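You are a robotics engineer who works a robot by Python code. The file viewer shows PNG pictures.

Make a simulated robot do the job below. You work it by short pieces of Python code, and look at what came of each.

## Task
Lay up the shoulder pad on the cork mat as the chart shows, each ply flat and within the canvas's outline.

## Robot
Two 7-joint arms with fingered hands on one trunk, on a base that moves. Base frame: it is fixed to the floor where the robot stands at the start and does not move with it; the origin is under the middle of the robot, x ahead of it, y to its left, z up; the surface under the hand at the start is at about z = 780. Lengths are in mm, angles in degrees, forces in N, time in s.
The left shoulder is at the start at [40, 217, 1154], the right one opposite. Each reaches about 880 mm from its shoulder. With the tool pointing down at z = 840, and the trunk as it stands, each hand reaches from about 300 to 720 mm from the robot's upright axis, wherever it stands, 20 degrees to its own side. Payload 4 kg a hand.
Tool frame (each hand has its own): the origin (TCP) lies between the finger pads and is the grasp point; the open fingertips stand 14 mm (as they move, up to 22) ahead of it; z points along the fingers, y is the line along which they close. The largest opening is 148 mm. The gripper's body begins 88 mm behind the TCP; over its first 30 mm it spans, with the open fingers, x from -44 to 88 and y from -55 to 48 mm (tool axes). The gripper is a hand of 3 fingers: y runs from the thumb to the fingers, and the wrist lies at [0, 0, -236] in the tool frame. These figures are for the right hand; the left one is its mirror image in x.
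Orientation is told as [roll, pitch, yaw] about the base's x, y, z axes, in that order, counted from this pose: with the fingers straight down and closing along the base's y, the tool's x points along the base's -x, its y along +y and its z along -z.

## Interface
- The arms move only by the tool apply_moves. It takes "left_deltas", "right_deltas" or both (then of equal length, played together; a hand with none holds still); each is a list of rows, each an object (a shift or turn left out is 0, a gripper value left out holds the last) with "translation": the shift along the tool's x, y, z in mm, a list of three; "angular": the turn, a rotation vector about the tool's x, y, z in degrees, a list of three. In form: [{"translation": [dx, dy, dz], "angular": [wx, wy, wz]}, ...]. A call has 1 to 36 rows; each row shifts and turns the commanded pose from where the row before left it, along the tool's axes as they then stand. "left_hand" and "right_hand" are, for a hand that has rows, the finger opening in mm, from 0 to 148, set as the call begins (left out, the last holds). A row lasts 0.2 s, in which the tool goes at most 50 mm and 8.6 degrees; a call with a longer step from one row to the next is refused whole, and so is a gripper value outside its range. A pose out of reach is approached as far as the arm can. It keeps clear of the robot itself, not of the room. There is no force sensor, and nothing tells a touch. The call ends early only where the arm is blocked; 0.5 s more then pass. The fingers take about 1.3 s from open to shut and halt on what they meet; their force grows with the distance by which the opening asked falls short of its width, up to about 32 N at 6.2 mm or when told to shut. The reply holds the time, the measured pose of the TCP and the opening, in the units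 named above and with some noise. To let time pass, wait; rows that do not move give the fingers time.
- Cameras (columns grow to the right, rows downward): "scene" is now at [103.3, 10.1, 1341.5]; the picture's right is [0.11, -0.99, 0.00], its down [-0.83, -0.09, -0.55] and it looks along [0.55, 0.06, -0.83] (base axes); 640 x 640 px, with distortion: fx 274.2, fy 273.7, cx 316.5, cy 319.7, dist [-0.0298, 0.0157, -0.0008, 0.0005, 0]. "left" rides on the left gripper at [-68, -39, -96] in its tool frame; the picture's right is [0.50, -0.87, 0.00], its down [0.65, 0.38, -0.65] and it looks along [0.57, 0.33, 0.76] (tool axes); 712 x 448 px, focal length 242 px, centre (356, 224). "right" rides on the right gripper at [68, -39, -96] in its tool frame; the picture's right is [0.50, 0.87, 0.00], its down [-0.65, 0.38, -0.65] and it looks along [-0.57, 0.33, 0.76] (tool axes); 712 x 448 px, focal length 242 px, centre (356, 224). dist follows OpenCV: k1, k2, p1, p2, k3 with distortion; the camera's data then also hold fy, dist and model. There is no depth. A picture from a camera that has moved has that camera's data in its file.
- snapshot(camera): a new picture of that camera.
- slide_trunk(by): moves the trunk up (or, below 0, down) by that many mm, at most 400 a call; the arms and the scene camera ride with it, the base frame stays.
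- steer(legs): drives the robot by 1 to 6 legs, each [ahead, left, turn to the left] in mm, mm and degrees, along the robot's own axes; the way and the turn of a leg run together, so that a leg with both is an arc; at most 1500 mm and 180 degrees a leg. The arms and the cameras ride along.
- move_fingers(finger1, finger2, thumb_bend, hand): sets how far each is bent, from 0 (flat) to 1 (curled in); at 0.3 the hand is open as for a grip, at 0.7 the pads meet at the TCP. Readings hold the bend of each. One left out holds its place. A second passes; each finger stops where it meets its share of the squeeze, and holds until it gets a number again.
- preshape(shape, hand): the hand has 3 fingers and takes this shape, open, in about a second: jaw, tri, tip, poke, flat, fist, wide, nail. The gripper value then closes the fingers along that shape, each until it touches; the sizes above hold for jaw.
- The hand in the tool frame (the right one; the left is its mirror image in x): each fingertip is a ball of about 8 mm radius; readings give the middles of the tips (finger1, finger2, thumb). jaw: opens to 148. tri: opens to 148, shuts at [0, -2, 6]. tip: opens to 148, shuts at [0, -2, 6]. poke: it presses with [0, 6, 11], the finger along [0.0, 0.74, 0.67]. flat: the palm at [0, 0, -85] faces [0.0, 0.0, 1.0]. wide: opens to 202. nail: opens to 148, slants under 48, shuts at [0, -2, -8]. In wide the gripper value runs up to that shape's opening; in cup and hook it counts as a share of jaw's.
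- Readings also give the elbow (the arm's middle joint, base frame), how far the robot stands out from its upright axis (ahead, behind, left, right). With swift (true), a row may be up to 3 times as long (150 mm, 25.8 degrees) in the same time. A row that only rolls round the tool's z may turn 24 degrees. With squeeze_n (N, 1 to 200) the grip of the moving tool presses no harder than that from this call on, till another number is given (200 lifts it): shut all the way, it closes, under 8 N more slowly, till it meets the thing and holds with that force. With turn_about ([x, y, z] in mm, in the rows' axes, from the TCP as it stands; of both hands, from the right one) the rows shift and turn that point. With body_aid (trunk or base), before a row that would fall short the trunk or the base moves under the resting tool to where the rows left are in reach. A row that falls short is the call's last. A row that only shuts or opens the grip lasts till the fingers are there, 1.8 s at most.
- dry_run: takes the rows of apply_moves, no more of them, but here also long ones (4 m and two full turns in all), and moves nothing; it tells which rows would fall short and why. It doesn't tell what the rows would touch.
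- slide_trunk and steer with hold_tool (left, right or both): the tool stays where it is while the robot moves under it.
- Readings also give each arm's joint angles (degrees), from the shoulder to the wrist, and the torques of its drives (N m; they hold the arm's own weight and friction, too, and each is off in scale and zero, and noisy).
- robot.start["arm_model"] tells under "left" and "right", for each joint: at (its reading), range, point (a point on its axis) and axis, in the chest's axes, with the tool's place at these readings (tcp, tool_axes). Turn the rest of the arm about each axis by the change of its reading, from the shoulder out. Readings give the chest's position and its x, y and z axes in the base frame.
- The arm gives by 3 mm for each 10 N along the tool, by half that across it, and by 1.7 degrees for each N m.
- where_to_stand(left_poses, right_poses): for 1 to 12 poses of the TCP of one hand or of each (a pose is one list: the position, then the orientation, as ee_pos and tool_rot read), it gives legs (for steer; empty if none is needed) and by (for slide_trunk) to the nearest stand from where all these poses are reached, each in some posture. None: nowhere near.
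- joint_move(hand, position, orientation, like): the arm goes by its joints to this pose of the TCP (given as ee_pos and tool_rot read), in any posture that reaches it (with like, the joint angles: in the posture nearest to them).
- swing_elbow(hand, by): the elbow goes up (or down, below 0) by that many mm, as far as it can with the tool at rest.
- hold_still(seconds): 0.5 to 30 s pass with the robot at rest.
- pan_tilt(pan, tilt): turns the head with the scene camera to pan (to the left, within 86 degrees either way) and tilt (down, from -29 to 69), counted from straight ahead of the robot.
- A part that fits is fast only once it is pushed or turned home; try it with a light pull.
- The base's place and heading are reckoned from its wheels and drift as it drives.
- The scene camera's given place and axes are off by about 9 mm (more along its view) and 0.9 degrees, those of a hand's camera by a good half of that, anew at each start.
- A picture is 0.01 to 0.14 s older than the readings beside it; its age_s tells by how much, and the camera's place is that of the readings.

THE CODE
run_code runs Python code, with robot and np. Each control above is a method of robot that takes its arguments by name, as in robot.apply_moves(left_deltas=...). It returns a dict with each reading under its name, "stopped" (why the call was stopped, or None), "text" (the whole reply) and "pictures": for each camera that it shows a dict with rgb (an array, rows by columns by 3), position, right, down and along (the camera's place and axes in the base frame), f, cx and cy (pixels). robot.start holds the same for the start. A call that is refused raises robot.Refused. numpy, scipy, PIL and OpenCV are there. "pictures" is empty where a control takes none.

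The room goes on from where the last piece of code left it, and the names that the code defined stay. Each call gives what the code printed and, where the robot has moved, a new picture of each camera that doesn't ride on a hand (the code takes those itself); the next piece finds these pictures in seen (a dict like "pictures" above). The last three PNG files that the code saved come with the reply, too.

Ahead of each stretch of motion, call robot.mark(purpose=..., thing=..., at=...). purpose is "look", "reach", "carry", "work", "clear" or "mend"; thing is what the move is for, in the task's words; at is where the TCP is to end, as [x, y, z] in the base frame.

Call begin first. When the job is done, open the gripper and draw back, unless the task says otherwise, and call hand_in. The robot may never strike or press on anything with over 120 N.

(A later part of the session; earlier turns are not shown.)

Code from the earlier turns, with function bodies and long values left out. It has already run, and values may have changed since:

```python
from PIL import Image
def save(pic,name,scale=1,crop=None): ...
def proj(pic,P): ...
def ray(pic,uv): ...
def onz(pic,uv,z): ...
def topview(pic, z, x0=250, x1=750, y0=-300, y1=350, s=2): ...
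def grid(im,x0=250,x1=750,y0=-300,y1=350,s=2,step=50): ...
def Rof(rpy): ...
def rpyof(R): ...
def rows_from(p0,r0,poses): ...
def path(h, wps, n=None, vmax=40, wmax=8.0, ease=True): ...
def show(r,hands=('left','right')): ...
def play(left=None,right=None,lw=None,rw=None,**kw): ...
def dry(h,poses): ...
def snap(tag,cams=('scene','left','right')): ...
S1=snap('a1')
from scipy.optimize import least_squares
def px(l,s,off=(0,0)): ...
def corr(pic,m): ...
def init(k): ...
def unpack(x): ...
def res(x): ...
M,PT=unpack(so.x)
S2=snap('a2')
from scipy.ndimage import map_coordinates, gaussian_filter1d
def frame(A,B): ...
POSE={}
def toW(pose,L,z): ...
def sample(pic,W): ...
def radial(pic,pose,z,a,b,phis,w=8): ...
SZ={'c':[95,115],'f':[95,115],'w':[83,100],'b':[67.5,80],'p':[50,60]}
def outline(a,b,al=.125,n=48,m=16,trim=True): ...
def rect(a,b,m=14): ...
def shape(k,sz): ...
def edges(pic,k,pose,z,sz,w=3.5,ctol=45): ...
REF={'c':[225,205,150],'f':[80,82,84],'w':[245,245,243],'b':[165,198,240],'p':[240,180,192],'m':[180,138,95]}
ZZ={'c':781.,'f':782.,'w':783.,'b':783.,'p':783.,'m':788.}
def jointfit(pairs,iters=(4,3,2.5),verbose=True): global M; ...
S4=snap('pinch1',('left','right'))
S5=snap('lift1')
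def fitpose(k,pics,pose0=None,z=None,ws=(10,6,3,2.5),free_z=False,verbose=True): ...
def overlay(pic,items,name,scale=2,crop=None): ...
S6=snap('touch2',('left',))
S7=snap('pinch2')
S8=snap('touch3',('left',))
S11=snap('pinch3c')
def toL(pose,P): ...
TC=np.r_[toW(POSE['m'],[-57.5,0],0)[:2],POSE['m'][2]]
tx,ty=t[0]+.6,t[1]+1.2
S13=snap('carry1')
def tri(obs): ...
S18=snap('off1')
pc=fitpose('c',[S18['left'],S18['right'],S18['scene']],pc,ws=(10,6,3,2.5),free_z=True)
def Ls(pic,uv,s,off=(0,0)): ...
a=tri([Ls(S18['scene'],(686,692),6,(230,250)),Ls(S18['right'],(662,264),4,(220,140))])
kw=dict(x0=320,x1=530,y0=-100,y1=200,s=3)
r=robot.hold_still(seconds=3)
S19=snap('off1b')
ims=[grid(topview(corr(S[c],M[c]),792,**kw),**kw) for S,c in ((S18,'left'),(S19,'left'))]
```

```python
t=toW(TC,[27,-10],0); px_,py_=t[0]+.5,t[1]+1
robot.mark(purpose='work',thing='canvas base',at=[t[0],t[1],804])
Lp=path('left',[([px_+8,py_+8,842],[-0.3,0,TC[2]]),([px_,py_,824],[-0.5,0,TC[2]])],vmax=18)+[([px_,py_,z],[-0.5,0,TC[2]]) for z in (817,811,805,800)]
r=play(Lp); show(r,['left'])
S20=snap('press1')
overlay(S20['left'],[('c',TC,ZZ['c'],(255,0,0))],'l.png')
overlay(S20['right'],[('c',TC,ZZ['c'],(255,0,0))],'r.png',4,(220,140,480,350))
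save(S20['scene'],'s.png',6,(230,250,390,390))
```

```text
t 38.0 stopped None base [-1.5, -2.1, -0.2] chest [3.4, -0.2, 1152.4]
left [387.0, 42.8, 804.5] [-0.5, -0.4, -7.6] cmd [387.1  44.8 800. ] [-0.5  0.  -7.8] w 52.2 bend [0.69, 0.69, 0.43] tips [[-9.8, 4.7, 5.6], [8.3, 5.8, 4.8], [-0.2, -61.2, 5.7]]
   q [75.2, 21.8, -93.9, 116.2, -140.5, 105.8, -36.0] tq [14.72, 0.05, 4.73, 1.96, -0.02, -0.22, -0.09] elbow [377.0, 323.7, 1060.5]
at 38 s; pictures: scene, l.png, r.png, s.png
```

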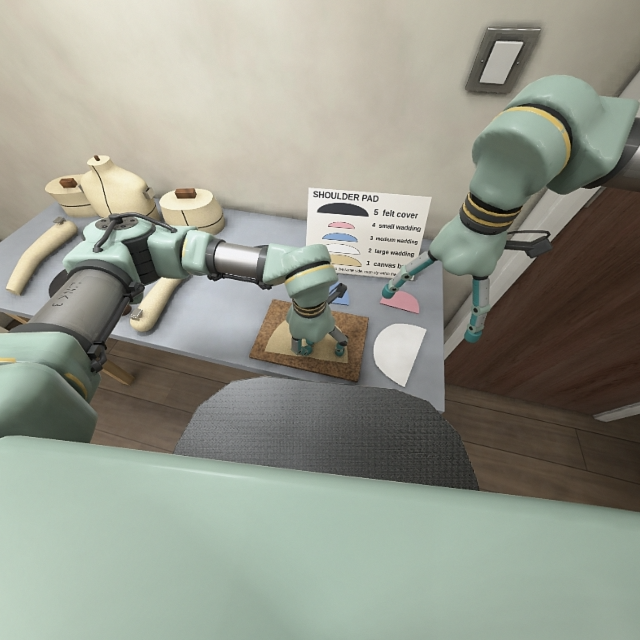

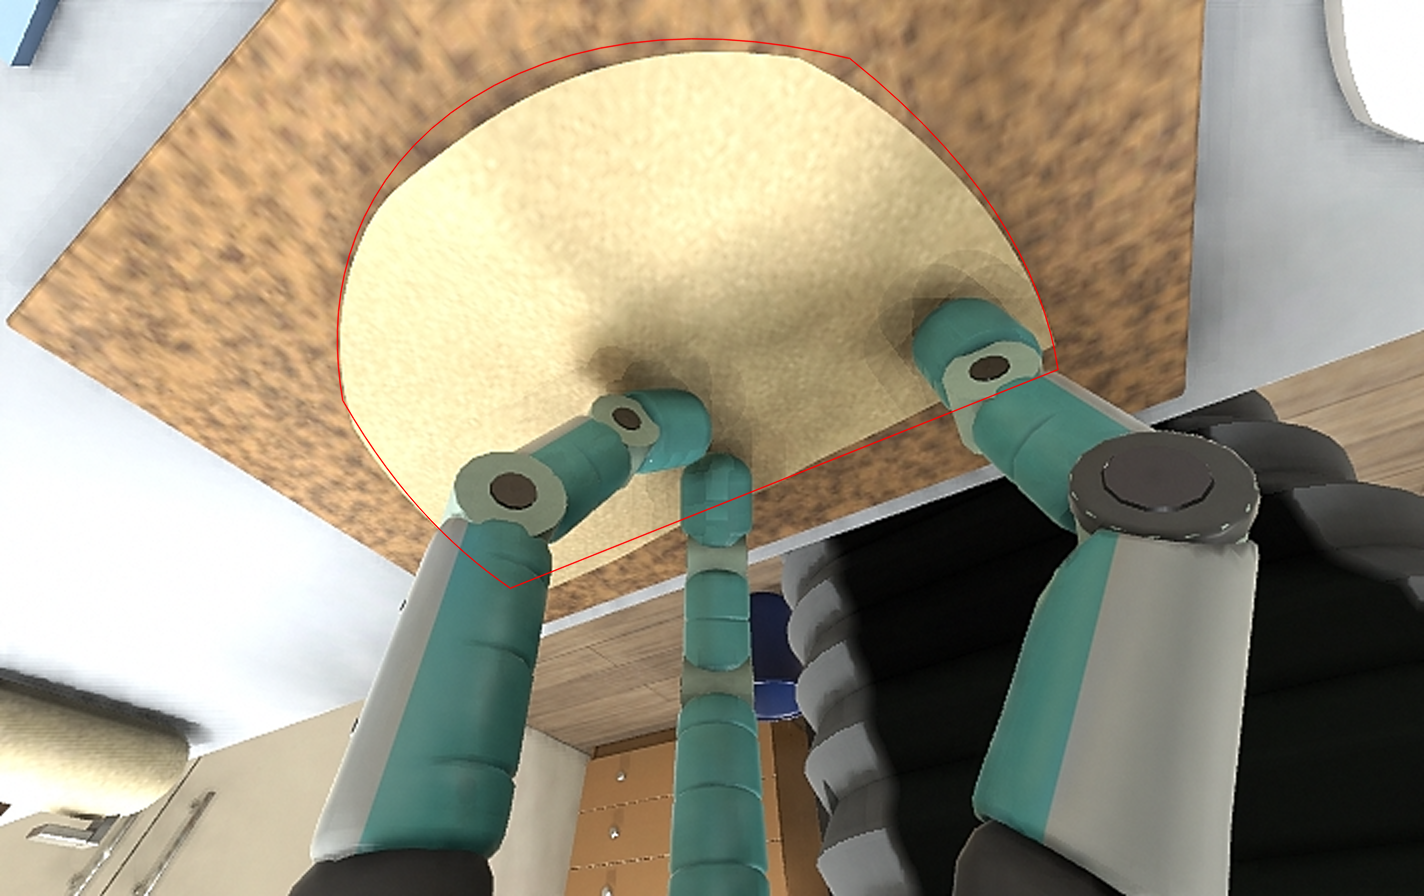

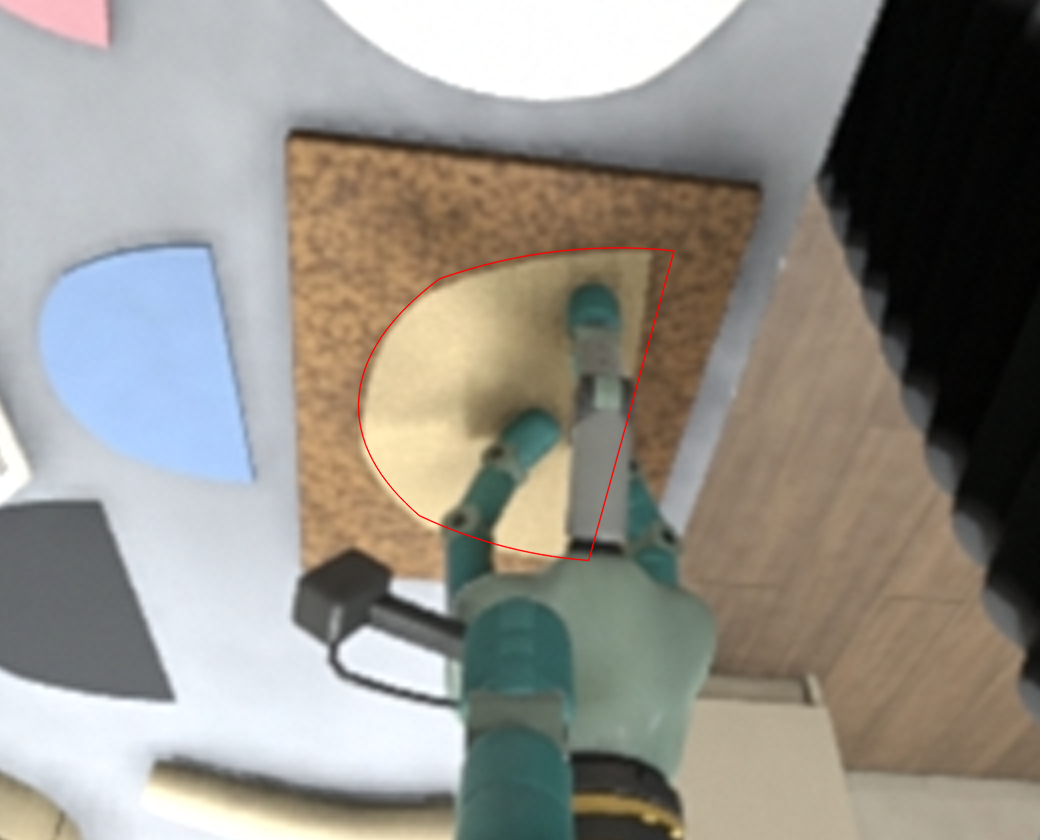

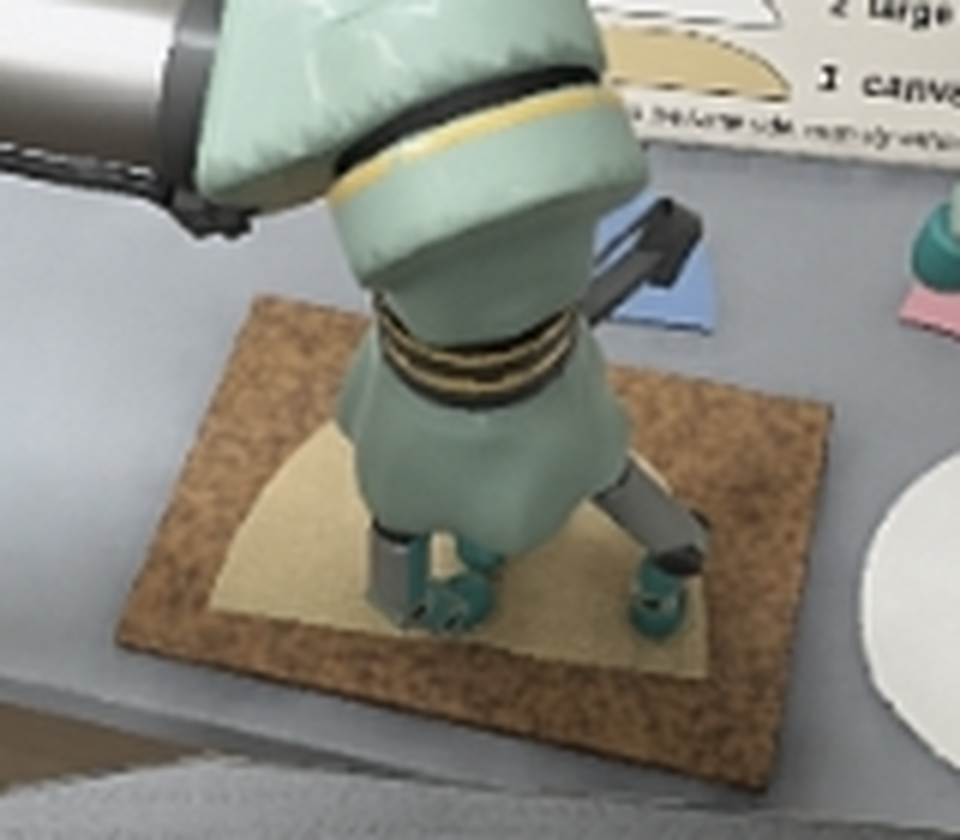

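```python
robot.mark(purpose='clear',thing='canvas base',at=[405,75,860])
r=play([([px_,py_,806],[-0.4,0,TC[2]]),([px_,py_,816],[-0.2,0,TC[2]]),([px_+4,py_+6,833],[0,0,TC[2]]),([px_+11,py_+18,850],[0,0,TC[2]]),([405,75,860],[0,0,TC[2]])])
show(r,['left'])
S21=snap('off2')
pc=fitpose('c',[S21['left'],S21['right'],S21['scene']],[360,57,-2],ws=(10,6,3,2.5),free_z=True)
overlay(S21['left'],[('c',pc,ZZ['c'],(0,0,255))],'l.png')
overlay(S21['right'],[('c',pc,ZZ['c'],(0,0,255))],'r.png',4,(220,140,480,350))
save(S21['scene'],'s.png',6,(230,250,390,390))
```

```text
t 39.5 stopped None base [-1.5, -2.1, -0.2] chest [4.3, -0.3, 1153.3]
left [406.6, 75.0, 861.4] [0.2, -0.1, -7.7] cmd [405.  75. 860.] [ 0.   0.  -7.8] w 52.6 bend [0.68, 0.68, 0.43] tips [[-9.3, 4.5, 6.2], [9.6, 5.4, 5.0], [-0.2, -61.2, 5.7]]
   q [82.3, 26.6, -91.0, 118.0, -133.4, 108.6, -41.1] tq [17.89, -0.41, 6.84, 1.33, 0.07, 0.09, -0.08] elbow [377.7, 354.8, 1106.8]
c pose [361.89  61.1   -4.32] z 791.8 n [39, 61, 39] mad px 0.71 p90 1.71
at 39 s; pictures: scene, l.png, r.png, s.png
```

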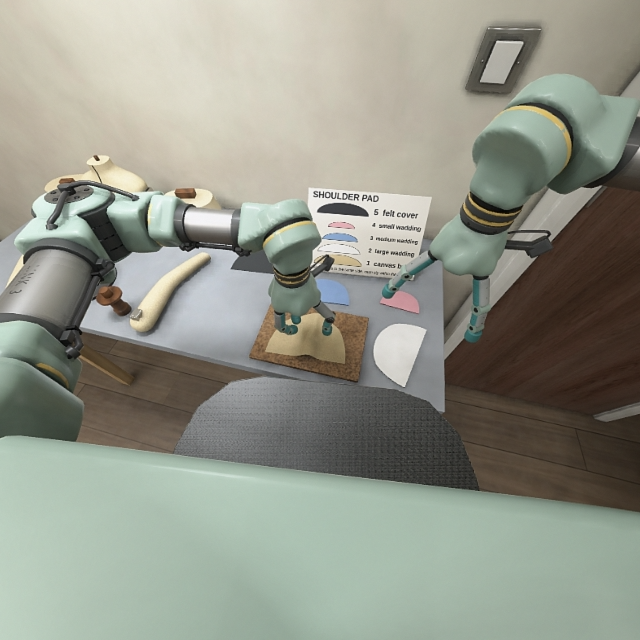

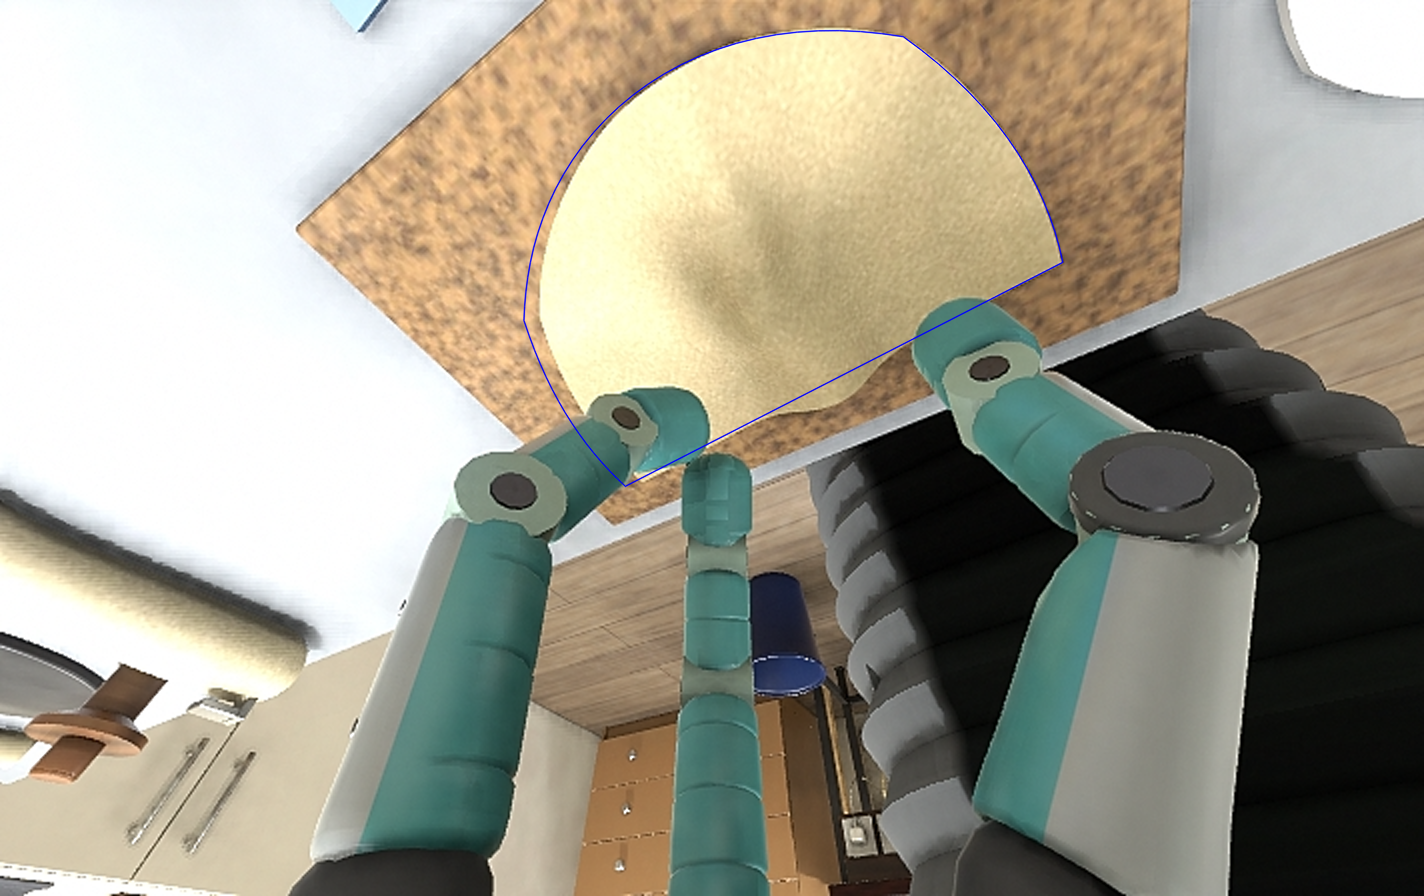

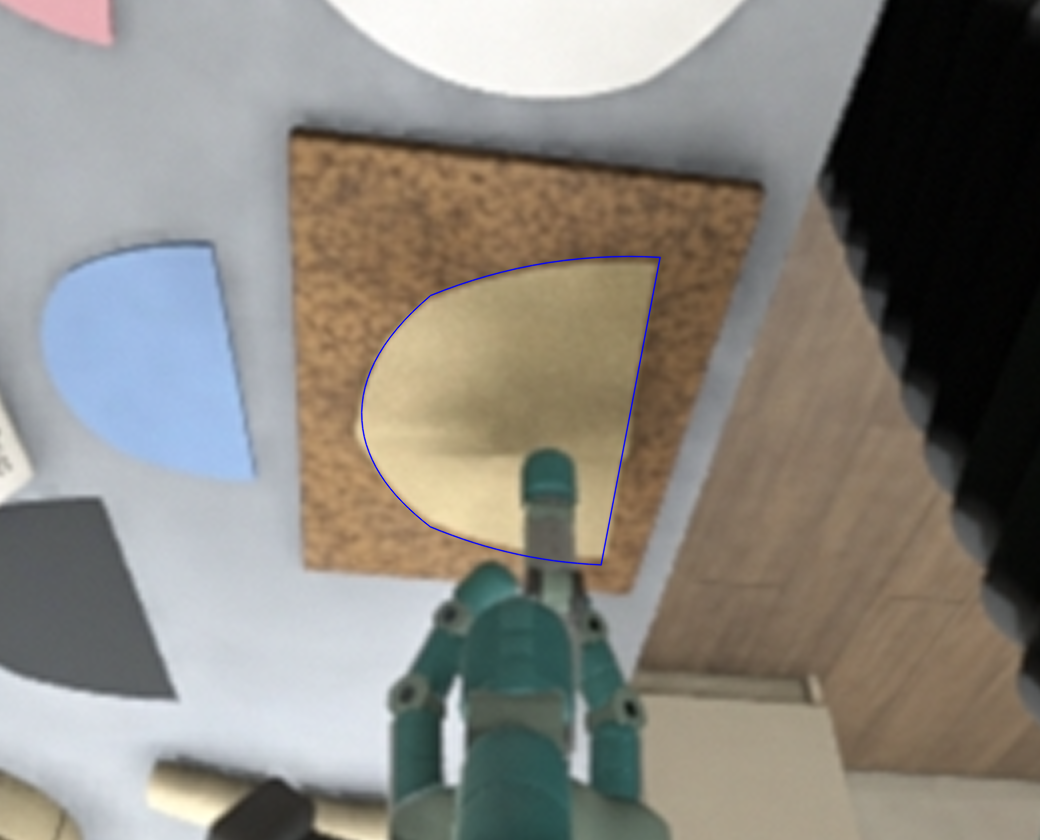

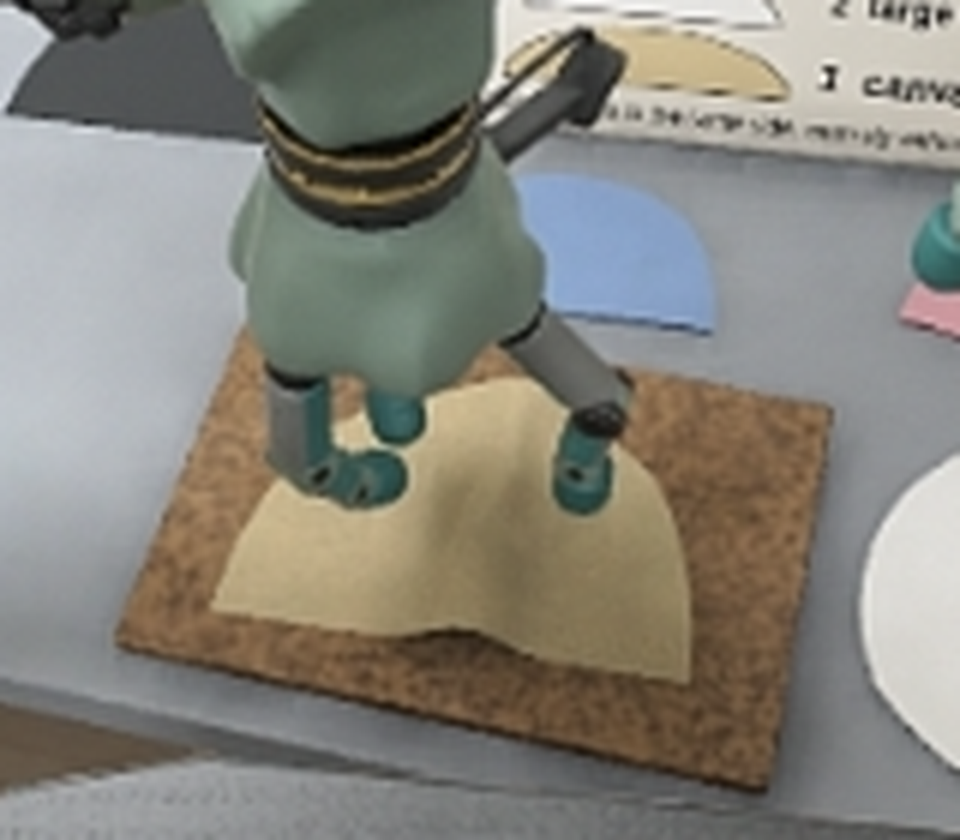

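```python
def rim(k,pics,pose,z0,verbose=True,ws=(9,6,4,3),nk=17):
    # rim as a closed 3D curve: flat outline plus smooth shifts, fitted to edges in all views
    a,b=SZ[k]; L,N=outline(a,b,n=60,m=40); n=len(L)
    s=np.r_[0,np.cumsum(np.linalg.norm(np.diff(L,axis=0),axis=1))]
    Bm=np.zeros((n,0))
    for sl,kk in ((slice(0,60),nk),(slice(60,100),13)):
        ss=s[sl]; c=np.linspace(ss[0],ss[-1],kk); B=np.zeros((n,kk)); B[sl]=np.exp(-.5*((ss[:,None]-c)/(.6*(c[1]-c[0])))**2); B[sl]/=B[sl].sum(1,keepdims=True); Bm=np.c_[Bm,B]
    K=Bm.shape[1]; x=np.zeros(2*K); Q=[corr(p,M[p['cam']]) for p in pics]
    W=lambda x:toW(pose,L+(Bm@x[:K])[:,None]*N,z0+Bm@x[K:])
    for w in ws:
        Wc=W(x); E=[]
        for q in Q:
            U=proj(q,Wc); T=np.r_[np.gradient(U[:60],axis=0),np.gradient(U[60:],axis=0)]; Nn=proj(q,Wc+toW([0,0,pose[2]],N,0)*.5)-U
            im=q['rgb'].astype(float); ee=[]
            ww=w*(.5 if q['cam']=='scene' else 1)+.5
            for i in range(n):
                nn=np.array([-T[i,1],T[i,0]]); nn/=np.linalg.norm(nn)+1e-9
                if nn@Nn[i]<0: nn=-nn
                t=np.arange(-ww-1.5,ww+1.5,.1); uv=U[i]+t[:,None]*nn
                S=np.stack([map_coordinates(im[...,c],[uv[:,1],uv[:,0]],order=1,mode='constant',cval=np.nan) for c in range(3)],-1)
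                if np.isnan(S).any(): continue
                ch=S/(S.sum(1,keepdims=True)+1e-6); rf=np.array(REF[k])/sum(REF[k])
                if np.abs(ch[:8].mean(0)-rf).max()>.035: continue
                if ((ch[:,1]-ch[:,0]>.04)&(ch[:,1]>ch[:,2]-.01)).any(): continue
                g=np.linalg.norm(gaussian_filter1d(S,5,axis=0,order=1),axis=1)*10; g[:15]=0; g[-15:]=0
                if g.max()<9: continue
                pk=[j for j in range(16,len(g)-16) if g[j]>=g[j-1] and g[j]>g[j+1] and g[j]>.55*g.max()]
                if pk: ee.append((i,uv[pk[0]],nn))
            if len(ee)>2: E.append((q,np.array([e[0] for e in ee]),np.array([e[1] for e in ee]),np.array([e[2] for e in ee])))
        def f(x):
            Wc=W(x); e=[((proj(q,Wc[idx])-uv)*nn).sum(1)/.5 for q,idx,uv,nn in E]
            return np.concatenate(e+[x[:K]/5,x[K:]/12,np.diff(x[:nk])/1.2,np.diff(x[nk:K])/.8,np.diff(x[K:K+nk])/5,np.diff(x[K+nk:])/6])
        x=least_squares(f,x,loss='soft_l1').x
    Wc=W(x)
    if verbose:
        print('arc  y',np.round(L[:60:3,1]).astype(int)); print('     z',np.round(Wc[:60:3,2],1))
        print('edge y',np.round(L[60::2,1]).astype(int)); print('     z',np.round(Wc[60::2,2],1))
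    return Wc
_=rim('c',list(S19.values()),np.array([358,57,-4.]),791.5)
_=rim('c',list(S21.values()),pc,791.5)
```

```text
arc  y [-95 -94 -90 -85 -77 -68 -55 -41 -27 -12   2  17  32  46  59  72  80  87  92  95]
     z [791.2 791.  790.4 790.1 789.8 788.8 788.6 792.2 801.  805.1 801.8 795.6 792.3 791.  789.8 788.7 788.7 788.2 787.7 787.6]
edge y [ 89  80  71  62  52  43  34  25  16   7  -2 -11 -21 -30 -39 -48 -57 -66 -75 -84]
     z [793.2 791.7 791.1 792.4 794.2 795.4 795.3 796.  794.3 783.5 779.3 791.7 799.2 798.  793.4 790.8 792.  794.1 795.1 793.9]
arc  y [-95 -94 -90 -85 -77 -68 -55 -41 -27 -12   2  17  32  46  59  72  80  87  92  95]
     z [794.6 794.5 794.4 794.4 793.9 793.1 792.2 793.3 800.  804.8 803.6 798.4 796.5 796.5 795.9 795.1 794.9 793.9 793.  792.9]
edge y [ 89  80  71  62  52  43  34  25  16   7  -2 -11 -21 -30 -39 -48 -57 -66 -75 -84]
     z [792.2 791.4 790.8 790.7 791.4 792.2 792.3 792.2 793.8 799.5 803.2 801.  799.1 797.6 793.8 790.9 790.6 791.4 792.3 792.5]
at 39 s; pictures: none, as the robot has not moved
```

```python
POSE['c']=pc.copy()
t=toW(pc,[56,-24],0); px_,py_=t[0],t[1]+1.2; yw=pc[2]
robot.mark(purpose='work',thing='canvas base',at=[t[0],t[1],804])
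Lp=path('left',[([px_-2,py_+8,838],[-0.3,0,yw]),([px_,py_,820],[-0.3,0,yw])],vmax=16)+[([px_,py_,z],[-0.3,0,yw]) for z in (813,807,802,798)]
r=play(Lp,lw=58); show(r,['left'])
S22=snap('press2')
r=robot.hold_still(seconds=8)
overlay(S22['left'],[('c',pc,ZZ['c'],(255,0,0))],'l0.png',1.5)
robot.mark(purpose='clear',thing='canvas base',at=[425,70,860])
r=play([([px_,py_,806],[-0.3,0,yw]),([px_,py_,816],[-0.2,0,yw]),([px_+2,py_+7,833],[0,0,yw]),([px_+6,py_+22,850],[0,0,yw]),([425,70,860],[0,0,yw])])
S23=snap('off3')
pc=fitpose('c',[S23['left'],S23['right'],S23['scene']],pc,ws=(10,6,3,2.5),free_z=True)
_=rim('c',list(S23.values()),pc,791.5)
overlay(S23['left'],[('c',pc,ZZ['c'],(0,0,255))],'l.png')
save(S23['scene'],'s.png',6,(230,250,390,390))
```

```text
t 41.8 stopped None base [-1.5, -2.1, -0.2] chest [3.5, -0.2, 1153.7]
left [415.3, 31.4, 805.4] [-0.4, 0.0, -4.6] cmd [415.9  34.2 798. ] [-0.3  0.  -4.3] w 58.9 bend [0.55, 0.54, 0.54] tips [[-32.3, 16.8, 4.7], [31.9, 19.1, 4.8], [0.0, -37.0, 6.3]]
   q [76.2, 19.7, -93.6, 108.9, -137.8, 104.0, -37.1] tq [14.08, -0.52, 3.54, 0.87, -0.21, -0.25, -0.08] elbow [382.9, 313.1, 1069.4]
c pose [360.04  63.54  -5.35] z 792.2 n [39, 59, 55] mad px 0.7 p90 1.92
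arc  y [-95 -94 -90 -85 -77 -68 -55 -41 -27 -12   2  17  32  46  59  72  80  87  92  95]
     z [794.1 794.4 794.1 793.8 793.6 792.8 791.6 793.1 799.4 802.8 800.6 796.4 794.8 795.2 795.4 794.3 793.8 794.2 794.2 793.6]
edge y [ 89  80  71  62  52  43  34  25  16   7  -2 -11 -21 -30 -39 -48 -57 -66 -75 -84]
     z [792.5 792.6 792.7 792.8 792.8 792.8 792.5 792.9 795.  800.  805.2 807.2 802.3 794.5 791.4 791.4 792.3 792.6 792.4 792.4]
at 51 s; pictures: scene, l0.png, l.png, s.png
```

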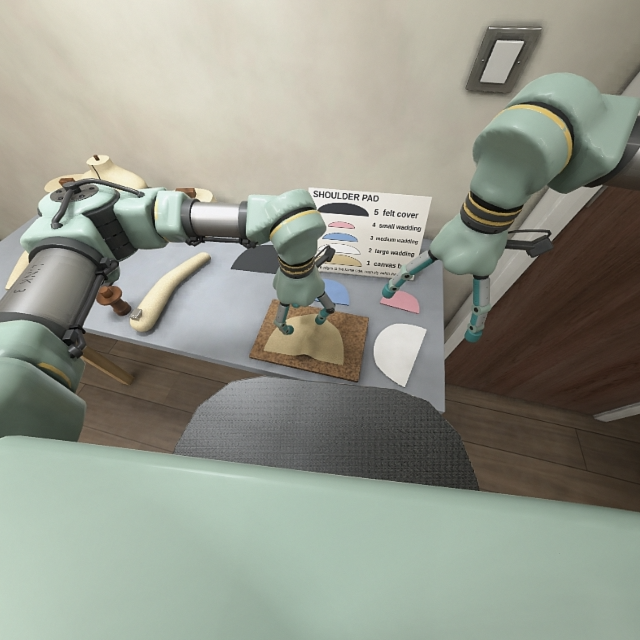

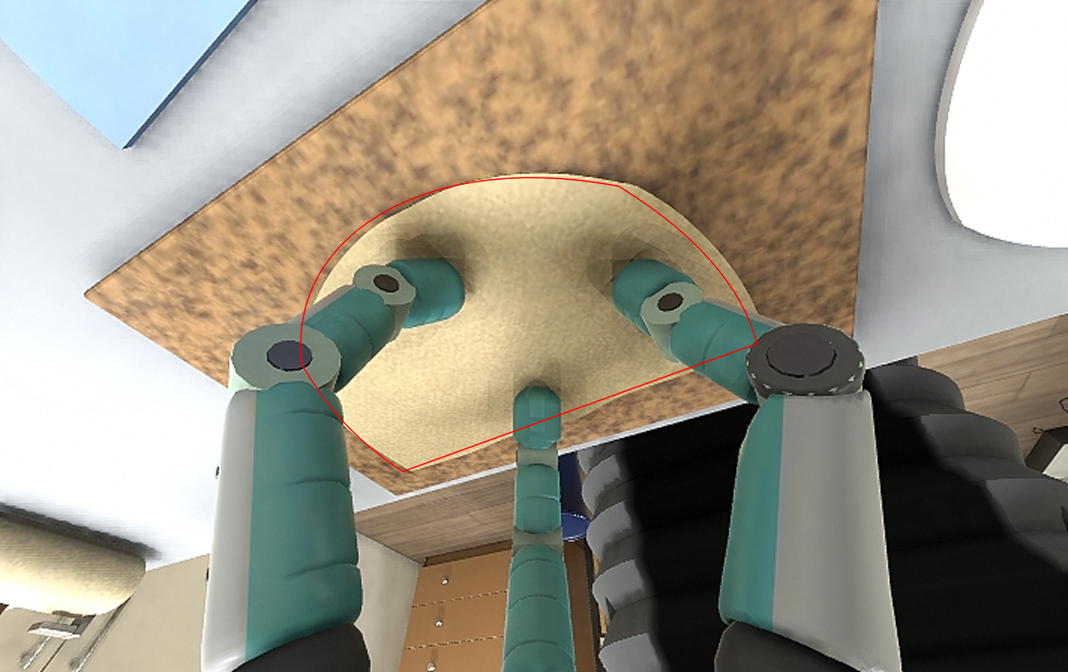

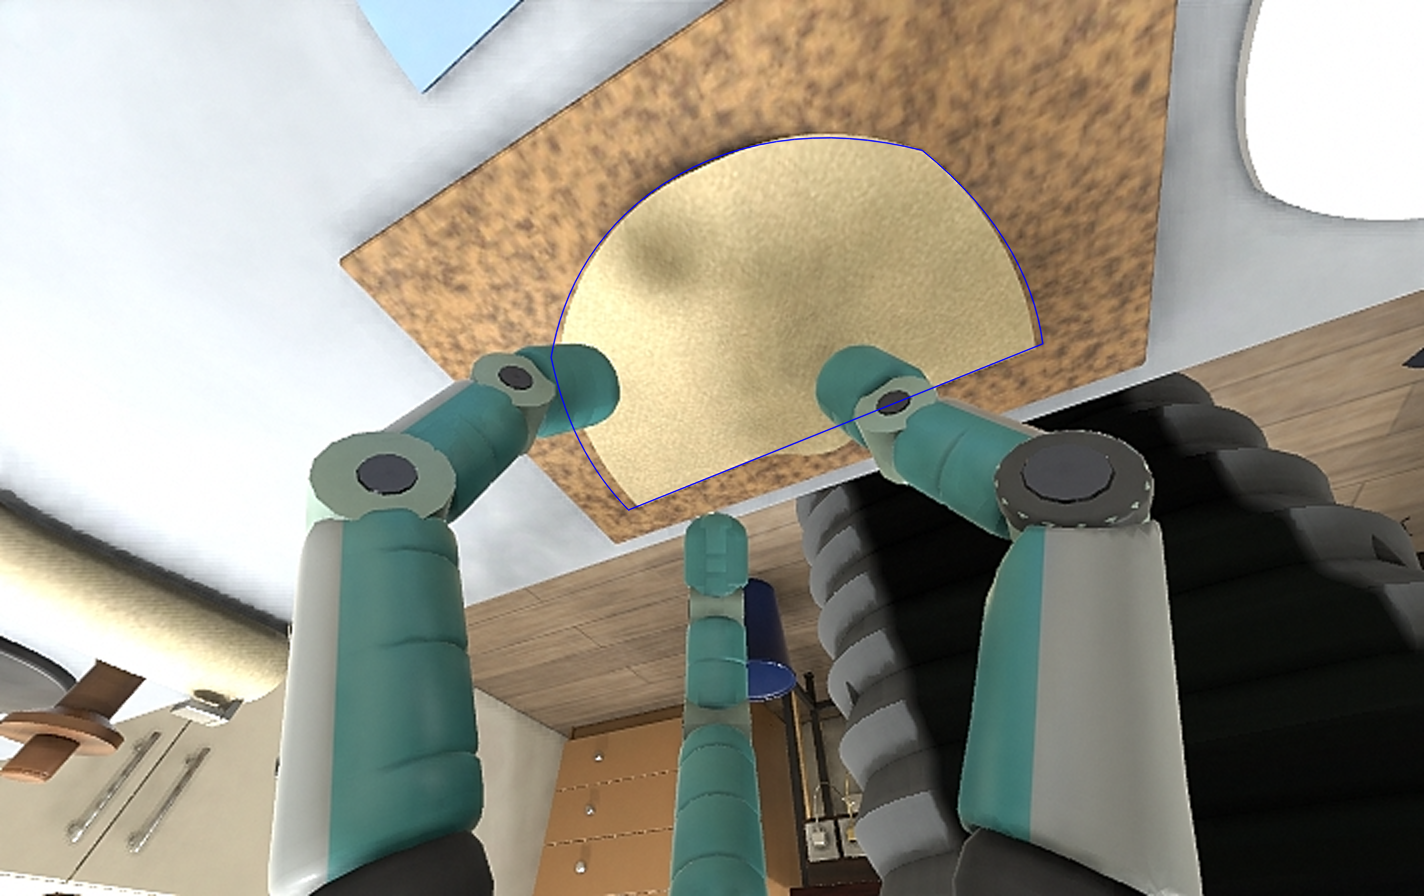

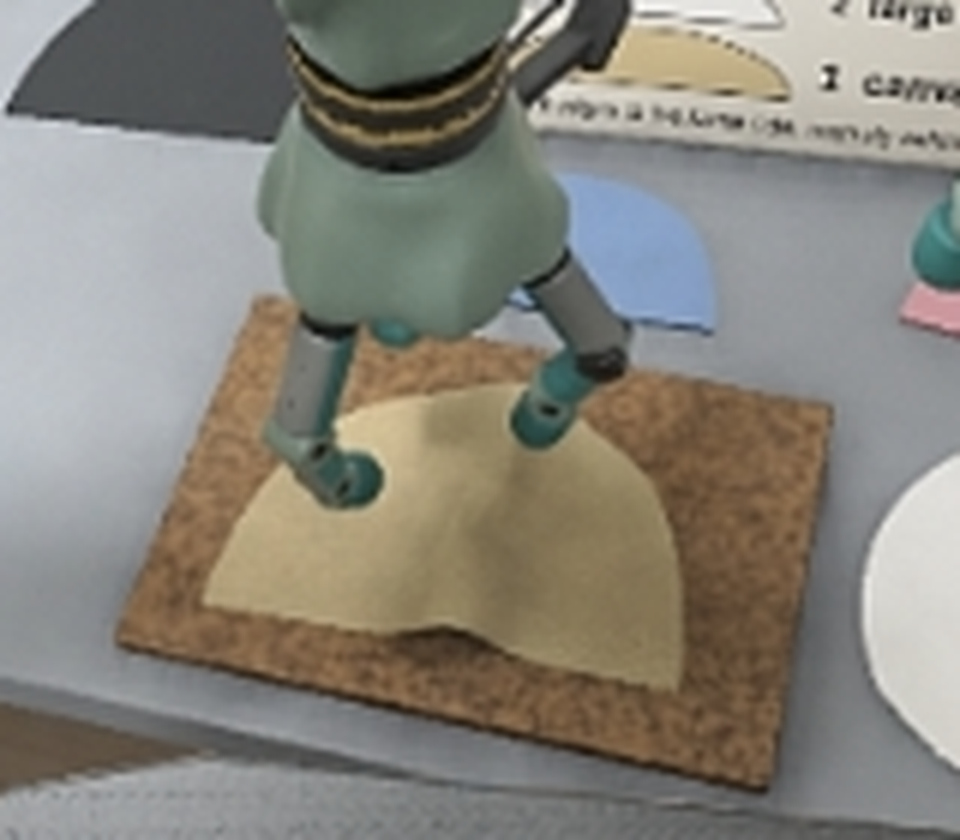

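```python
print('before'); _=rim('c',[S1['left'],S1['right'],S1['scene'],S2['left']],np.array([476.32,179.87,82.32]),782.1,ws=(4,3))
print('after try 1'); _=rim('c',[S5['left'],S5['right'],S5['scene'],S6['left']],np.array([471.56,185.82,71.81]),782.1,ws=(4,3))
print('after try 2'); _=rim('c',[S7['left'],S7['right'],S7['scene']],np.array([436.87,194.83,77.05]),782.1,ws=(4,3))
def enh(pic,crop,s):
    im=Image.fromarray(pic['rgb']).crop(crop); return np.array(im.resize((im.width*s,im.height*s),Image.LANCZOS))
Image.fromarray(np.hstack([enh(S4['left'],(210,70,540,300),2),enh(S8['left'],(240,10,620,240),2)])).save('a.png')
Image.fromarray(enh(S22['scene'],(230,270,390,390),6)).save('b.png')
Image.fromarray(np.vstack([enh(S11['left'],(240,90,500,310),3),enh(S13['left'],(240,90,500,310),3)])).save('c.png')
```

```text
before
arc  y [-95 -94 -90 -85 -77 -68 -55 -41 -27 -12   2  17  32  46  59  72  80  87  92  95]
     z [781.  781.6 782.  782.1 782.1 782.  782.1 782.1 781.9 782.2 782.7 782.7 782.9 783.  782.8 782.1 781.  781.7 781.9 780.9]
edge y [ 89  80  71  62  52  43  34  25  16   7  -2 -11 -21 -30 -39 -48 -57 -66 -75 -84]
     z [782.3 779.4 779.2 782.6 783.4 782.5 782.7 782.9 782.9 782.8 782.7 782.7 782.7 782.6 782.5 782.5 782.4 782.1 781.8 782.1]
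after try 1
arc  y [-95 -94 -90 -85 -77 -68 -55 -41 -27 -12   2  17  32  46  59  72  80  87  92  95]
     z [783.7 783.5 783.1 782.9 782.8 783.  783.3 783.3 783.9 783.6 782.7 782.4 782.4 779.4 774.6 775.1 777.8 778.8 778.7 778.1]
edge y [ 89  80  71  62  52  43  34  25  16   7  -2 -11 -21 -30 -39 -48 -57 -66 -75 -84]
     z [783.6 781.3 781.2 784.1 785.1 784.2 783.3 783.2 783.7 783.6 783.3 783.3 783.2 783.2 783.8 784.  783.8 784.1 784.2 783.4]
after try 2
arc  y [-95 -94 -90 -85 -77 -68 -55 -41 -27 -12   2  17  32  46  59  72  80  87  92  95]
     z [782.6 782.9 782.9 783.1 782.9 782.6 783.  783.2 782.8 782.  781.1 781.1 781.6 782.5 782.9 782.1 783.4 783.9 783.5 783.5]
edge y [ 89  80  71  62  52  43  34  25  16   7  -2 -11 -21 -30 -39 -48 -57 -66 -75 -84]
     z [782.7 782.6 782.5 782.6 782.5 782.6 783.  783.4 783.4 783.2 783.  783.1 783.3 783.4 783.3 783.4 783.7 782.9 781.9 782.1]
at 51 s; pictures: a.png, b.png, c.png
```

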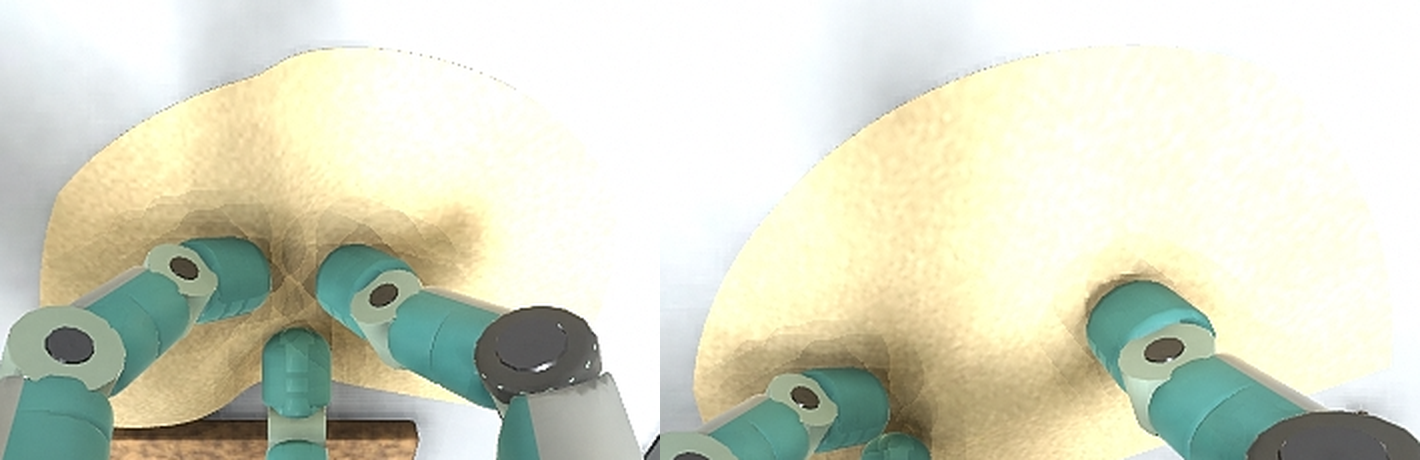

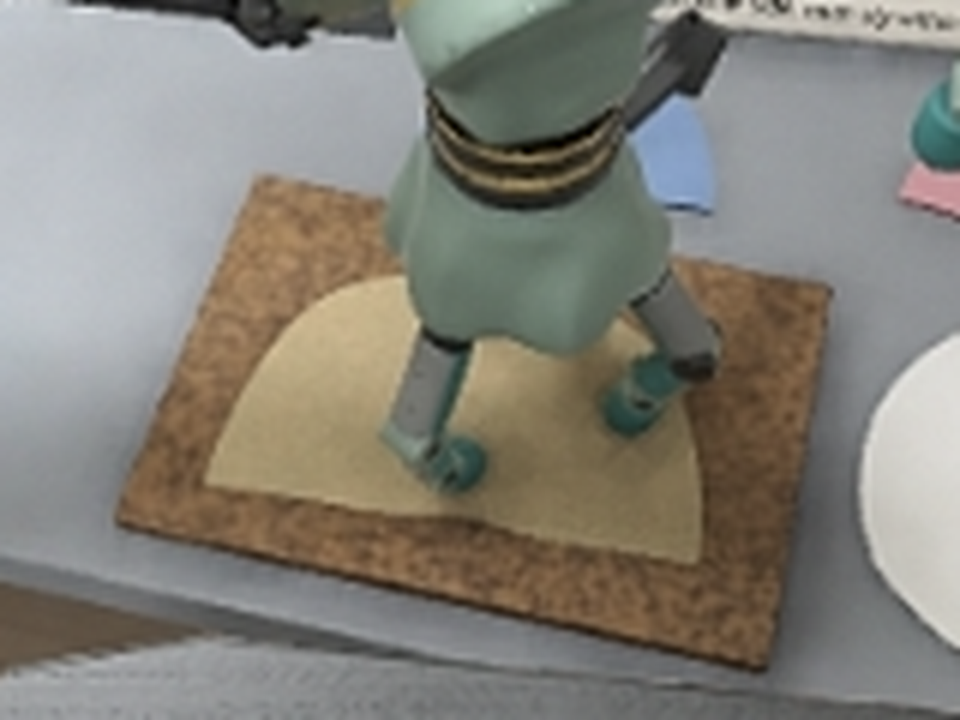

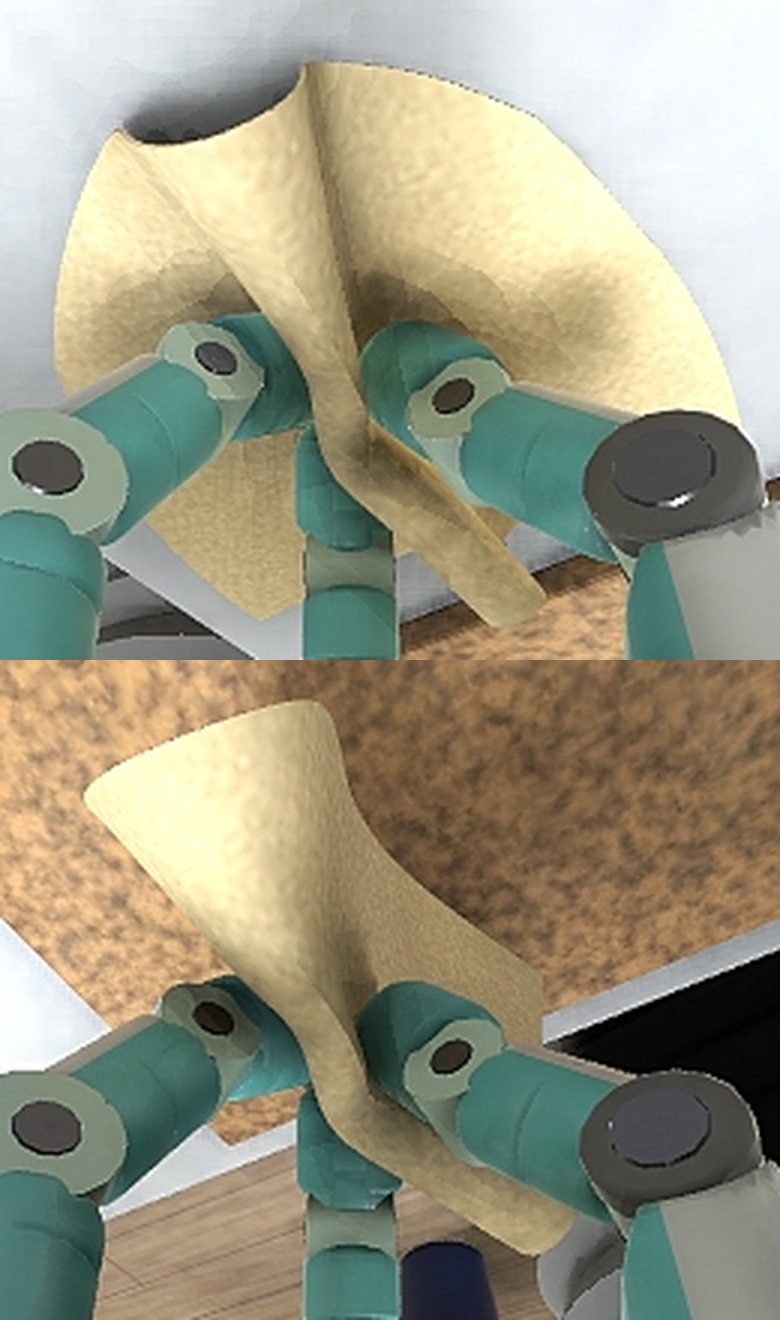

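```python
POSE['c']=pc.copy()
t=toW(pc,[55,-25],0); px_,py_=t[0],t[1]+2; yw=pc[2]
robot.mark(purpose='mend',thing='canvas base',at=[t[0],t[1],804])
r=robot.move_fingers(finger1=0.55,finger2=0.55,thumb_bend=0.49,hand='left')
Lp=path('left',[([px_+2,py_+8,838],[0,0,yw]),([px_,py_,820],[0,0,yw])],vmax=16)+[([px_,py_,z],[0,0,yw]) for z in (813,807,802,799)]
r=play(Lp); show(r,['left'])
r=robot.move_fingers(thumb_bend=0.56,hand='left'); show(r,['left'])
S24=snap('wave1')
overlay(S24['left'],[('c',pc,ZZ['c'],(255,0,0))],'l.png')
save(S24['right'],'r.png',4,(220,140,480,350))
save(S24['scene'],'s.png',6,(230,250,390,390))
```

```text
t 54.1 stopped None base [-1.5, -2.1, -0.2] chest [4.2, 0.5, 1153.0]
left [411.8, 33.4, 805.4] [0.2, 0.0, -5.2] cmd [412.5  35.5 799. ] [ 0.   0.  -5.3] w 57.6 bend [0.55, 0.55, 0.49] tips [[-30.8, 18.9, 5.2], [30.6, 17.8, 4.9], [-0.3, -46.5, 4.9]]
   q [76.6, 19.6, -94.1, 109.7, -138.0, 104.4, -37.0] tq [13.85, -0.04, 4.21, 1.22, -0.01, -0.36, -0.11] elbow [383.8, 313.4, 1069.3]
t 55.0 stopped None base [-1.5, -2.1, -0.2] chest [4.1, 0.2, 1152.9]
left [413.9, 33.4, 804.8] [-0.3, -0.3, -5.3] cmd [412.5  35.5 799. ] [ 0.   0.  -5.3] w 47.3 bend [0.55, 0.55, 0.55] tips [[-30.8, 18.9, 5.2], [30.6, 17.8, 4.9], [0.6, -34.9, 6.1]]
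   q [76.4, 19.9, -93.9, 109.8, -138.0, 104.0, -37.1] tq [14.14, 0.0, 2.92, 0.83, -0.14, 0.03, -0.11] elbow [382.4, 311.5, 1069.1]
at 55 s; pictures: scene, l.png, r.png, s.png
```

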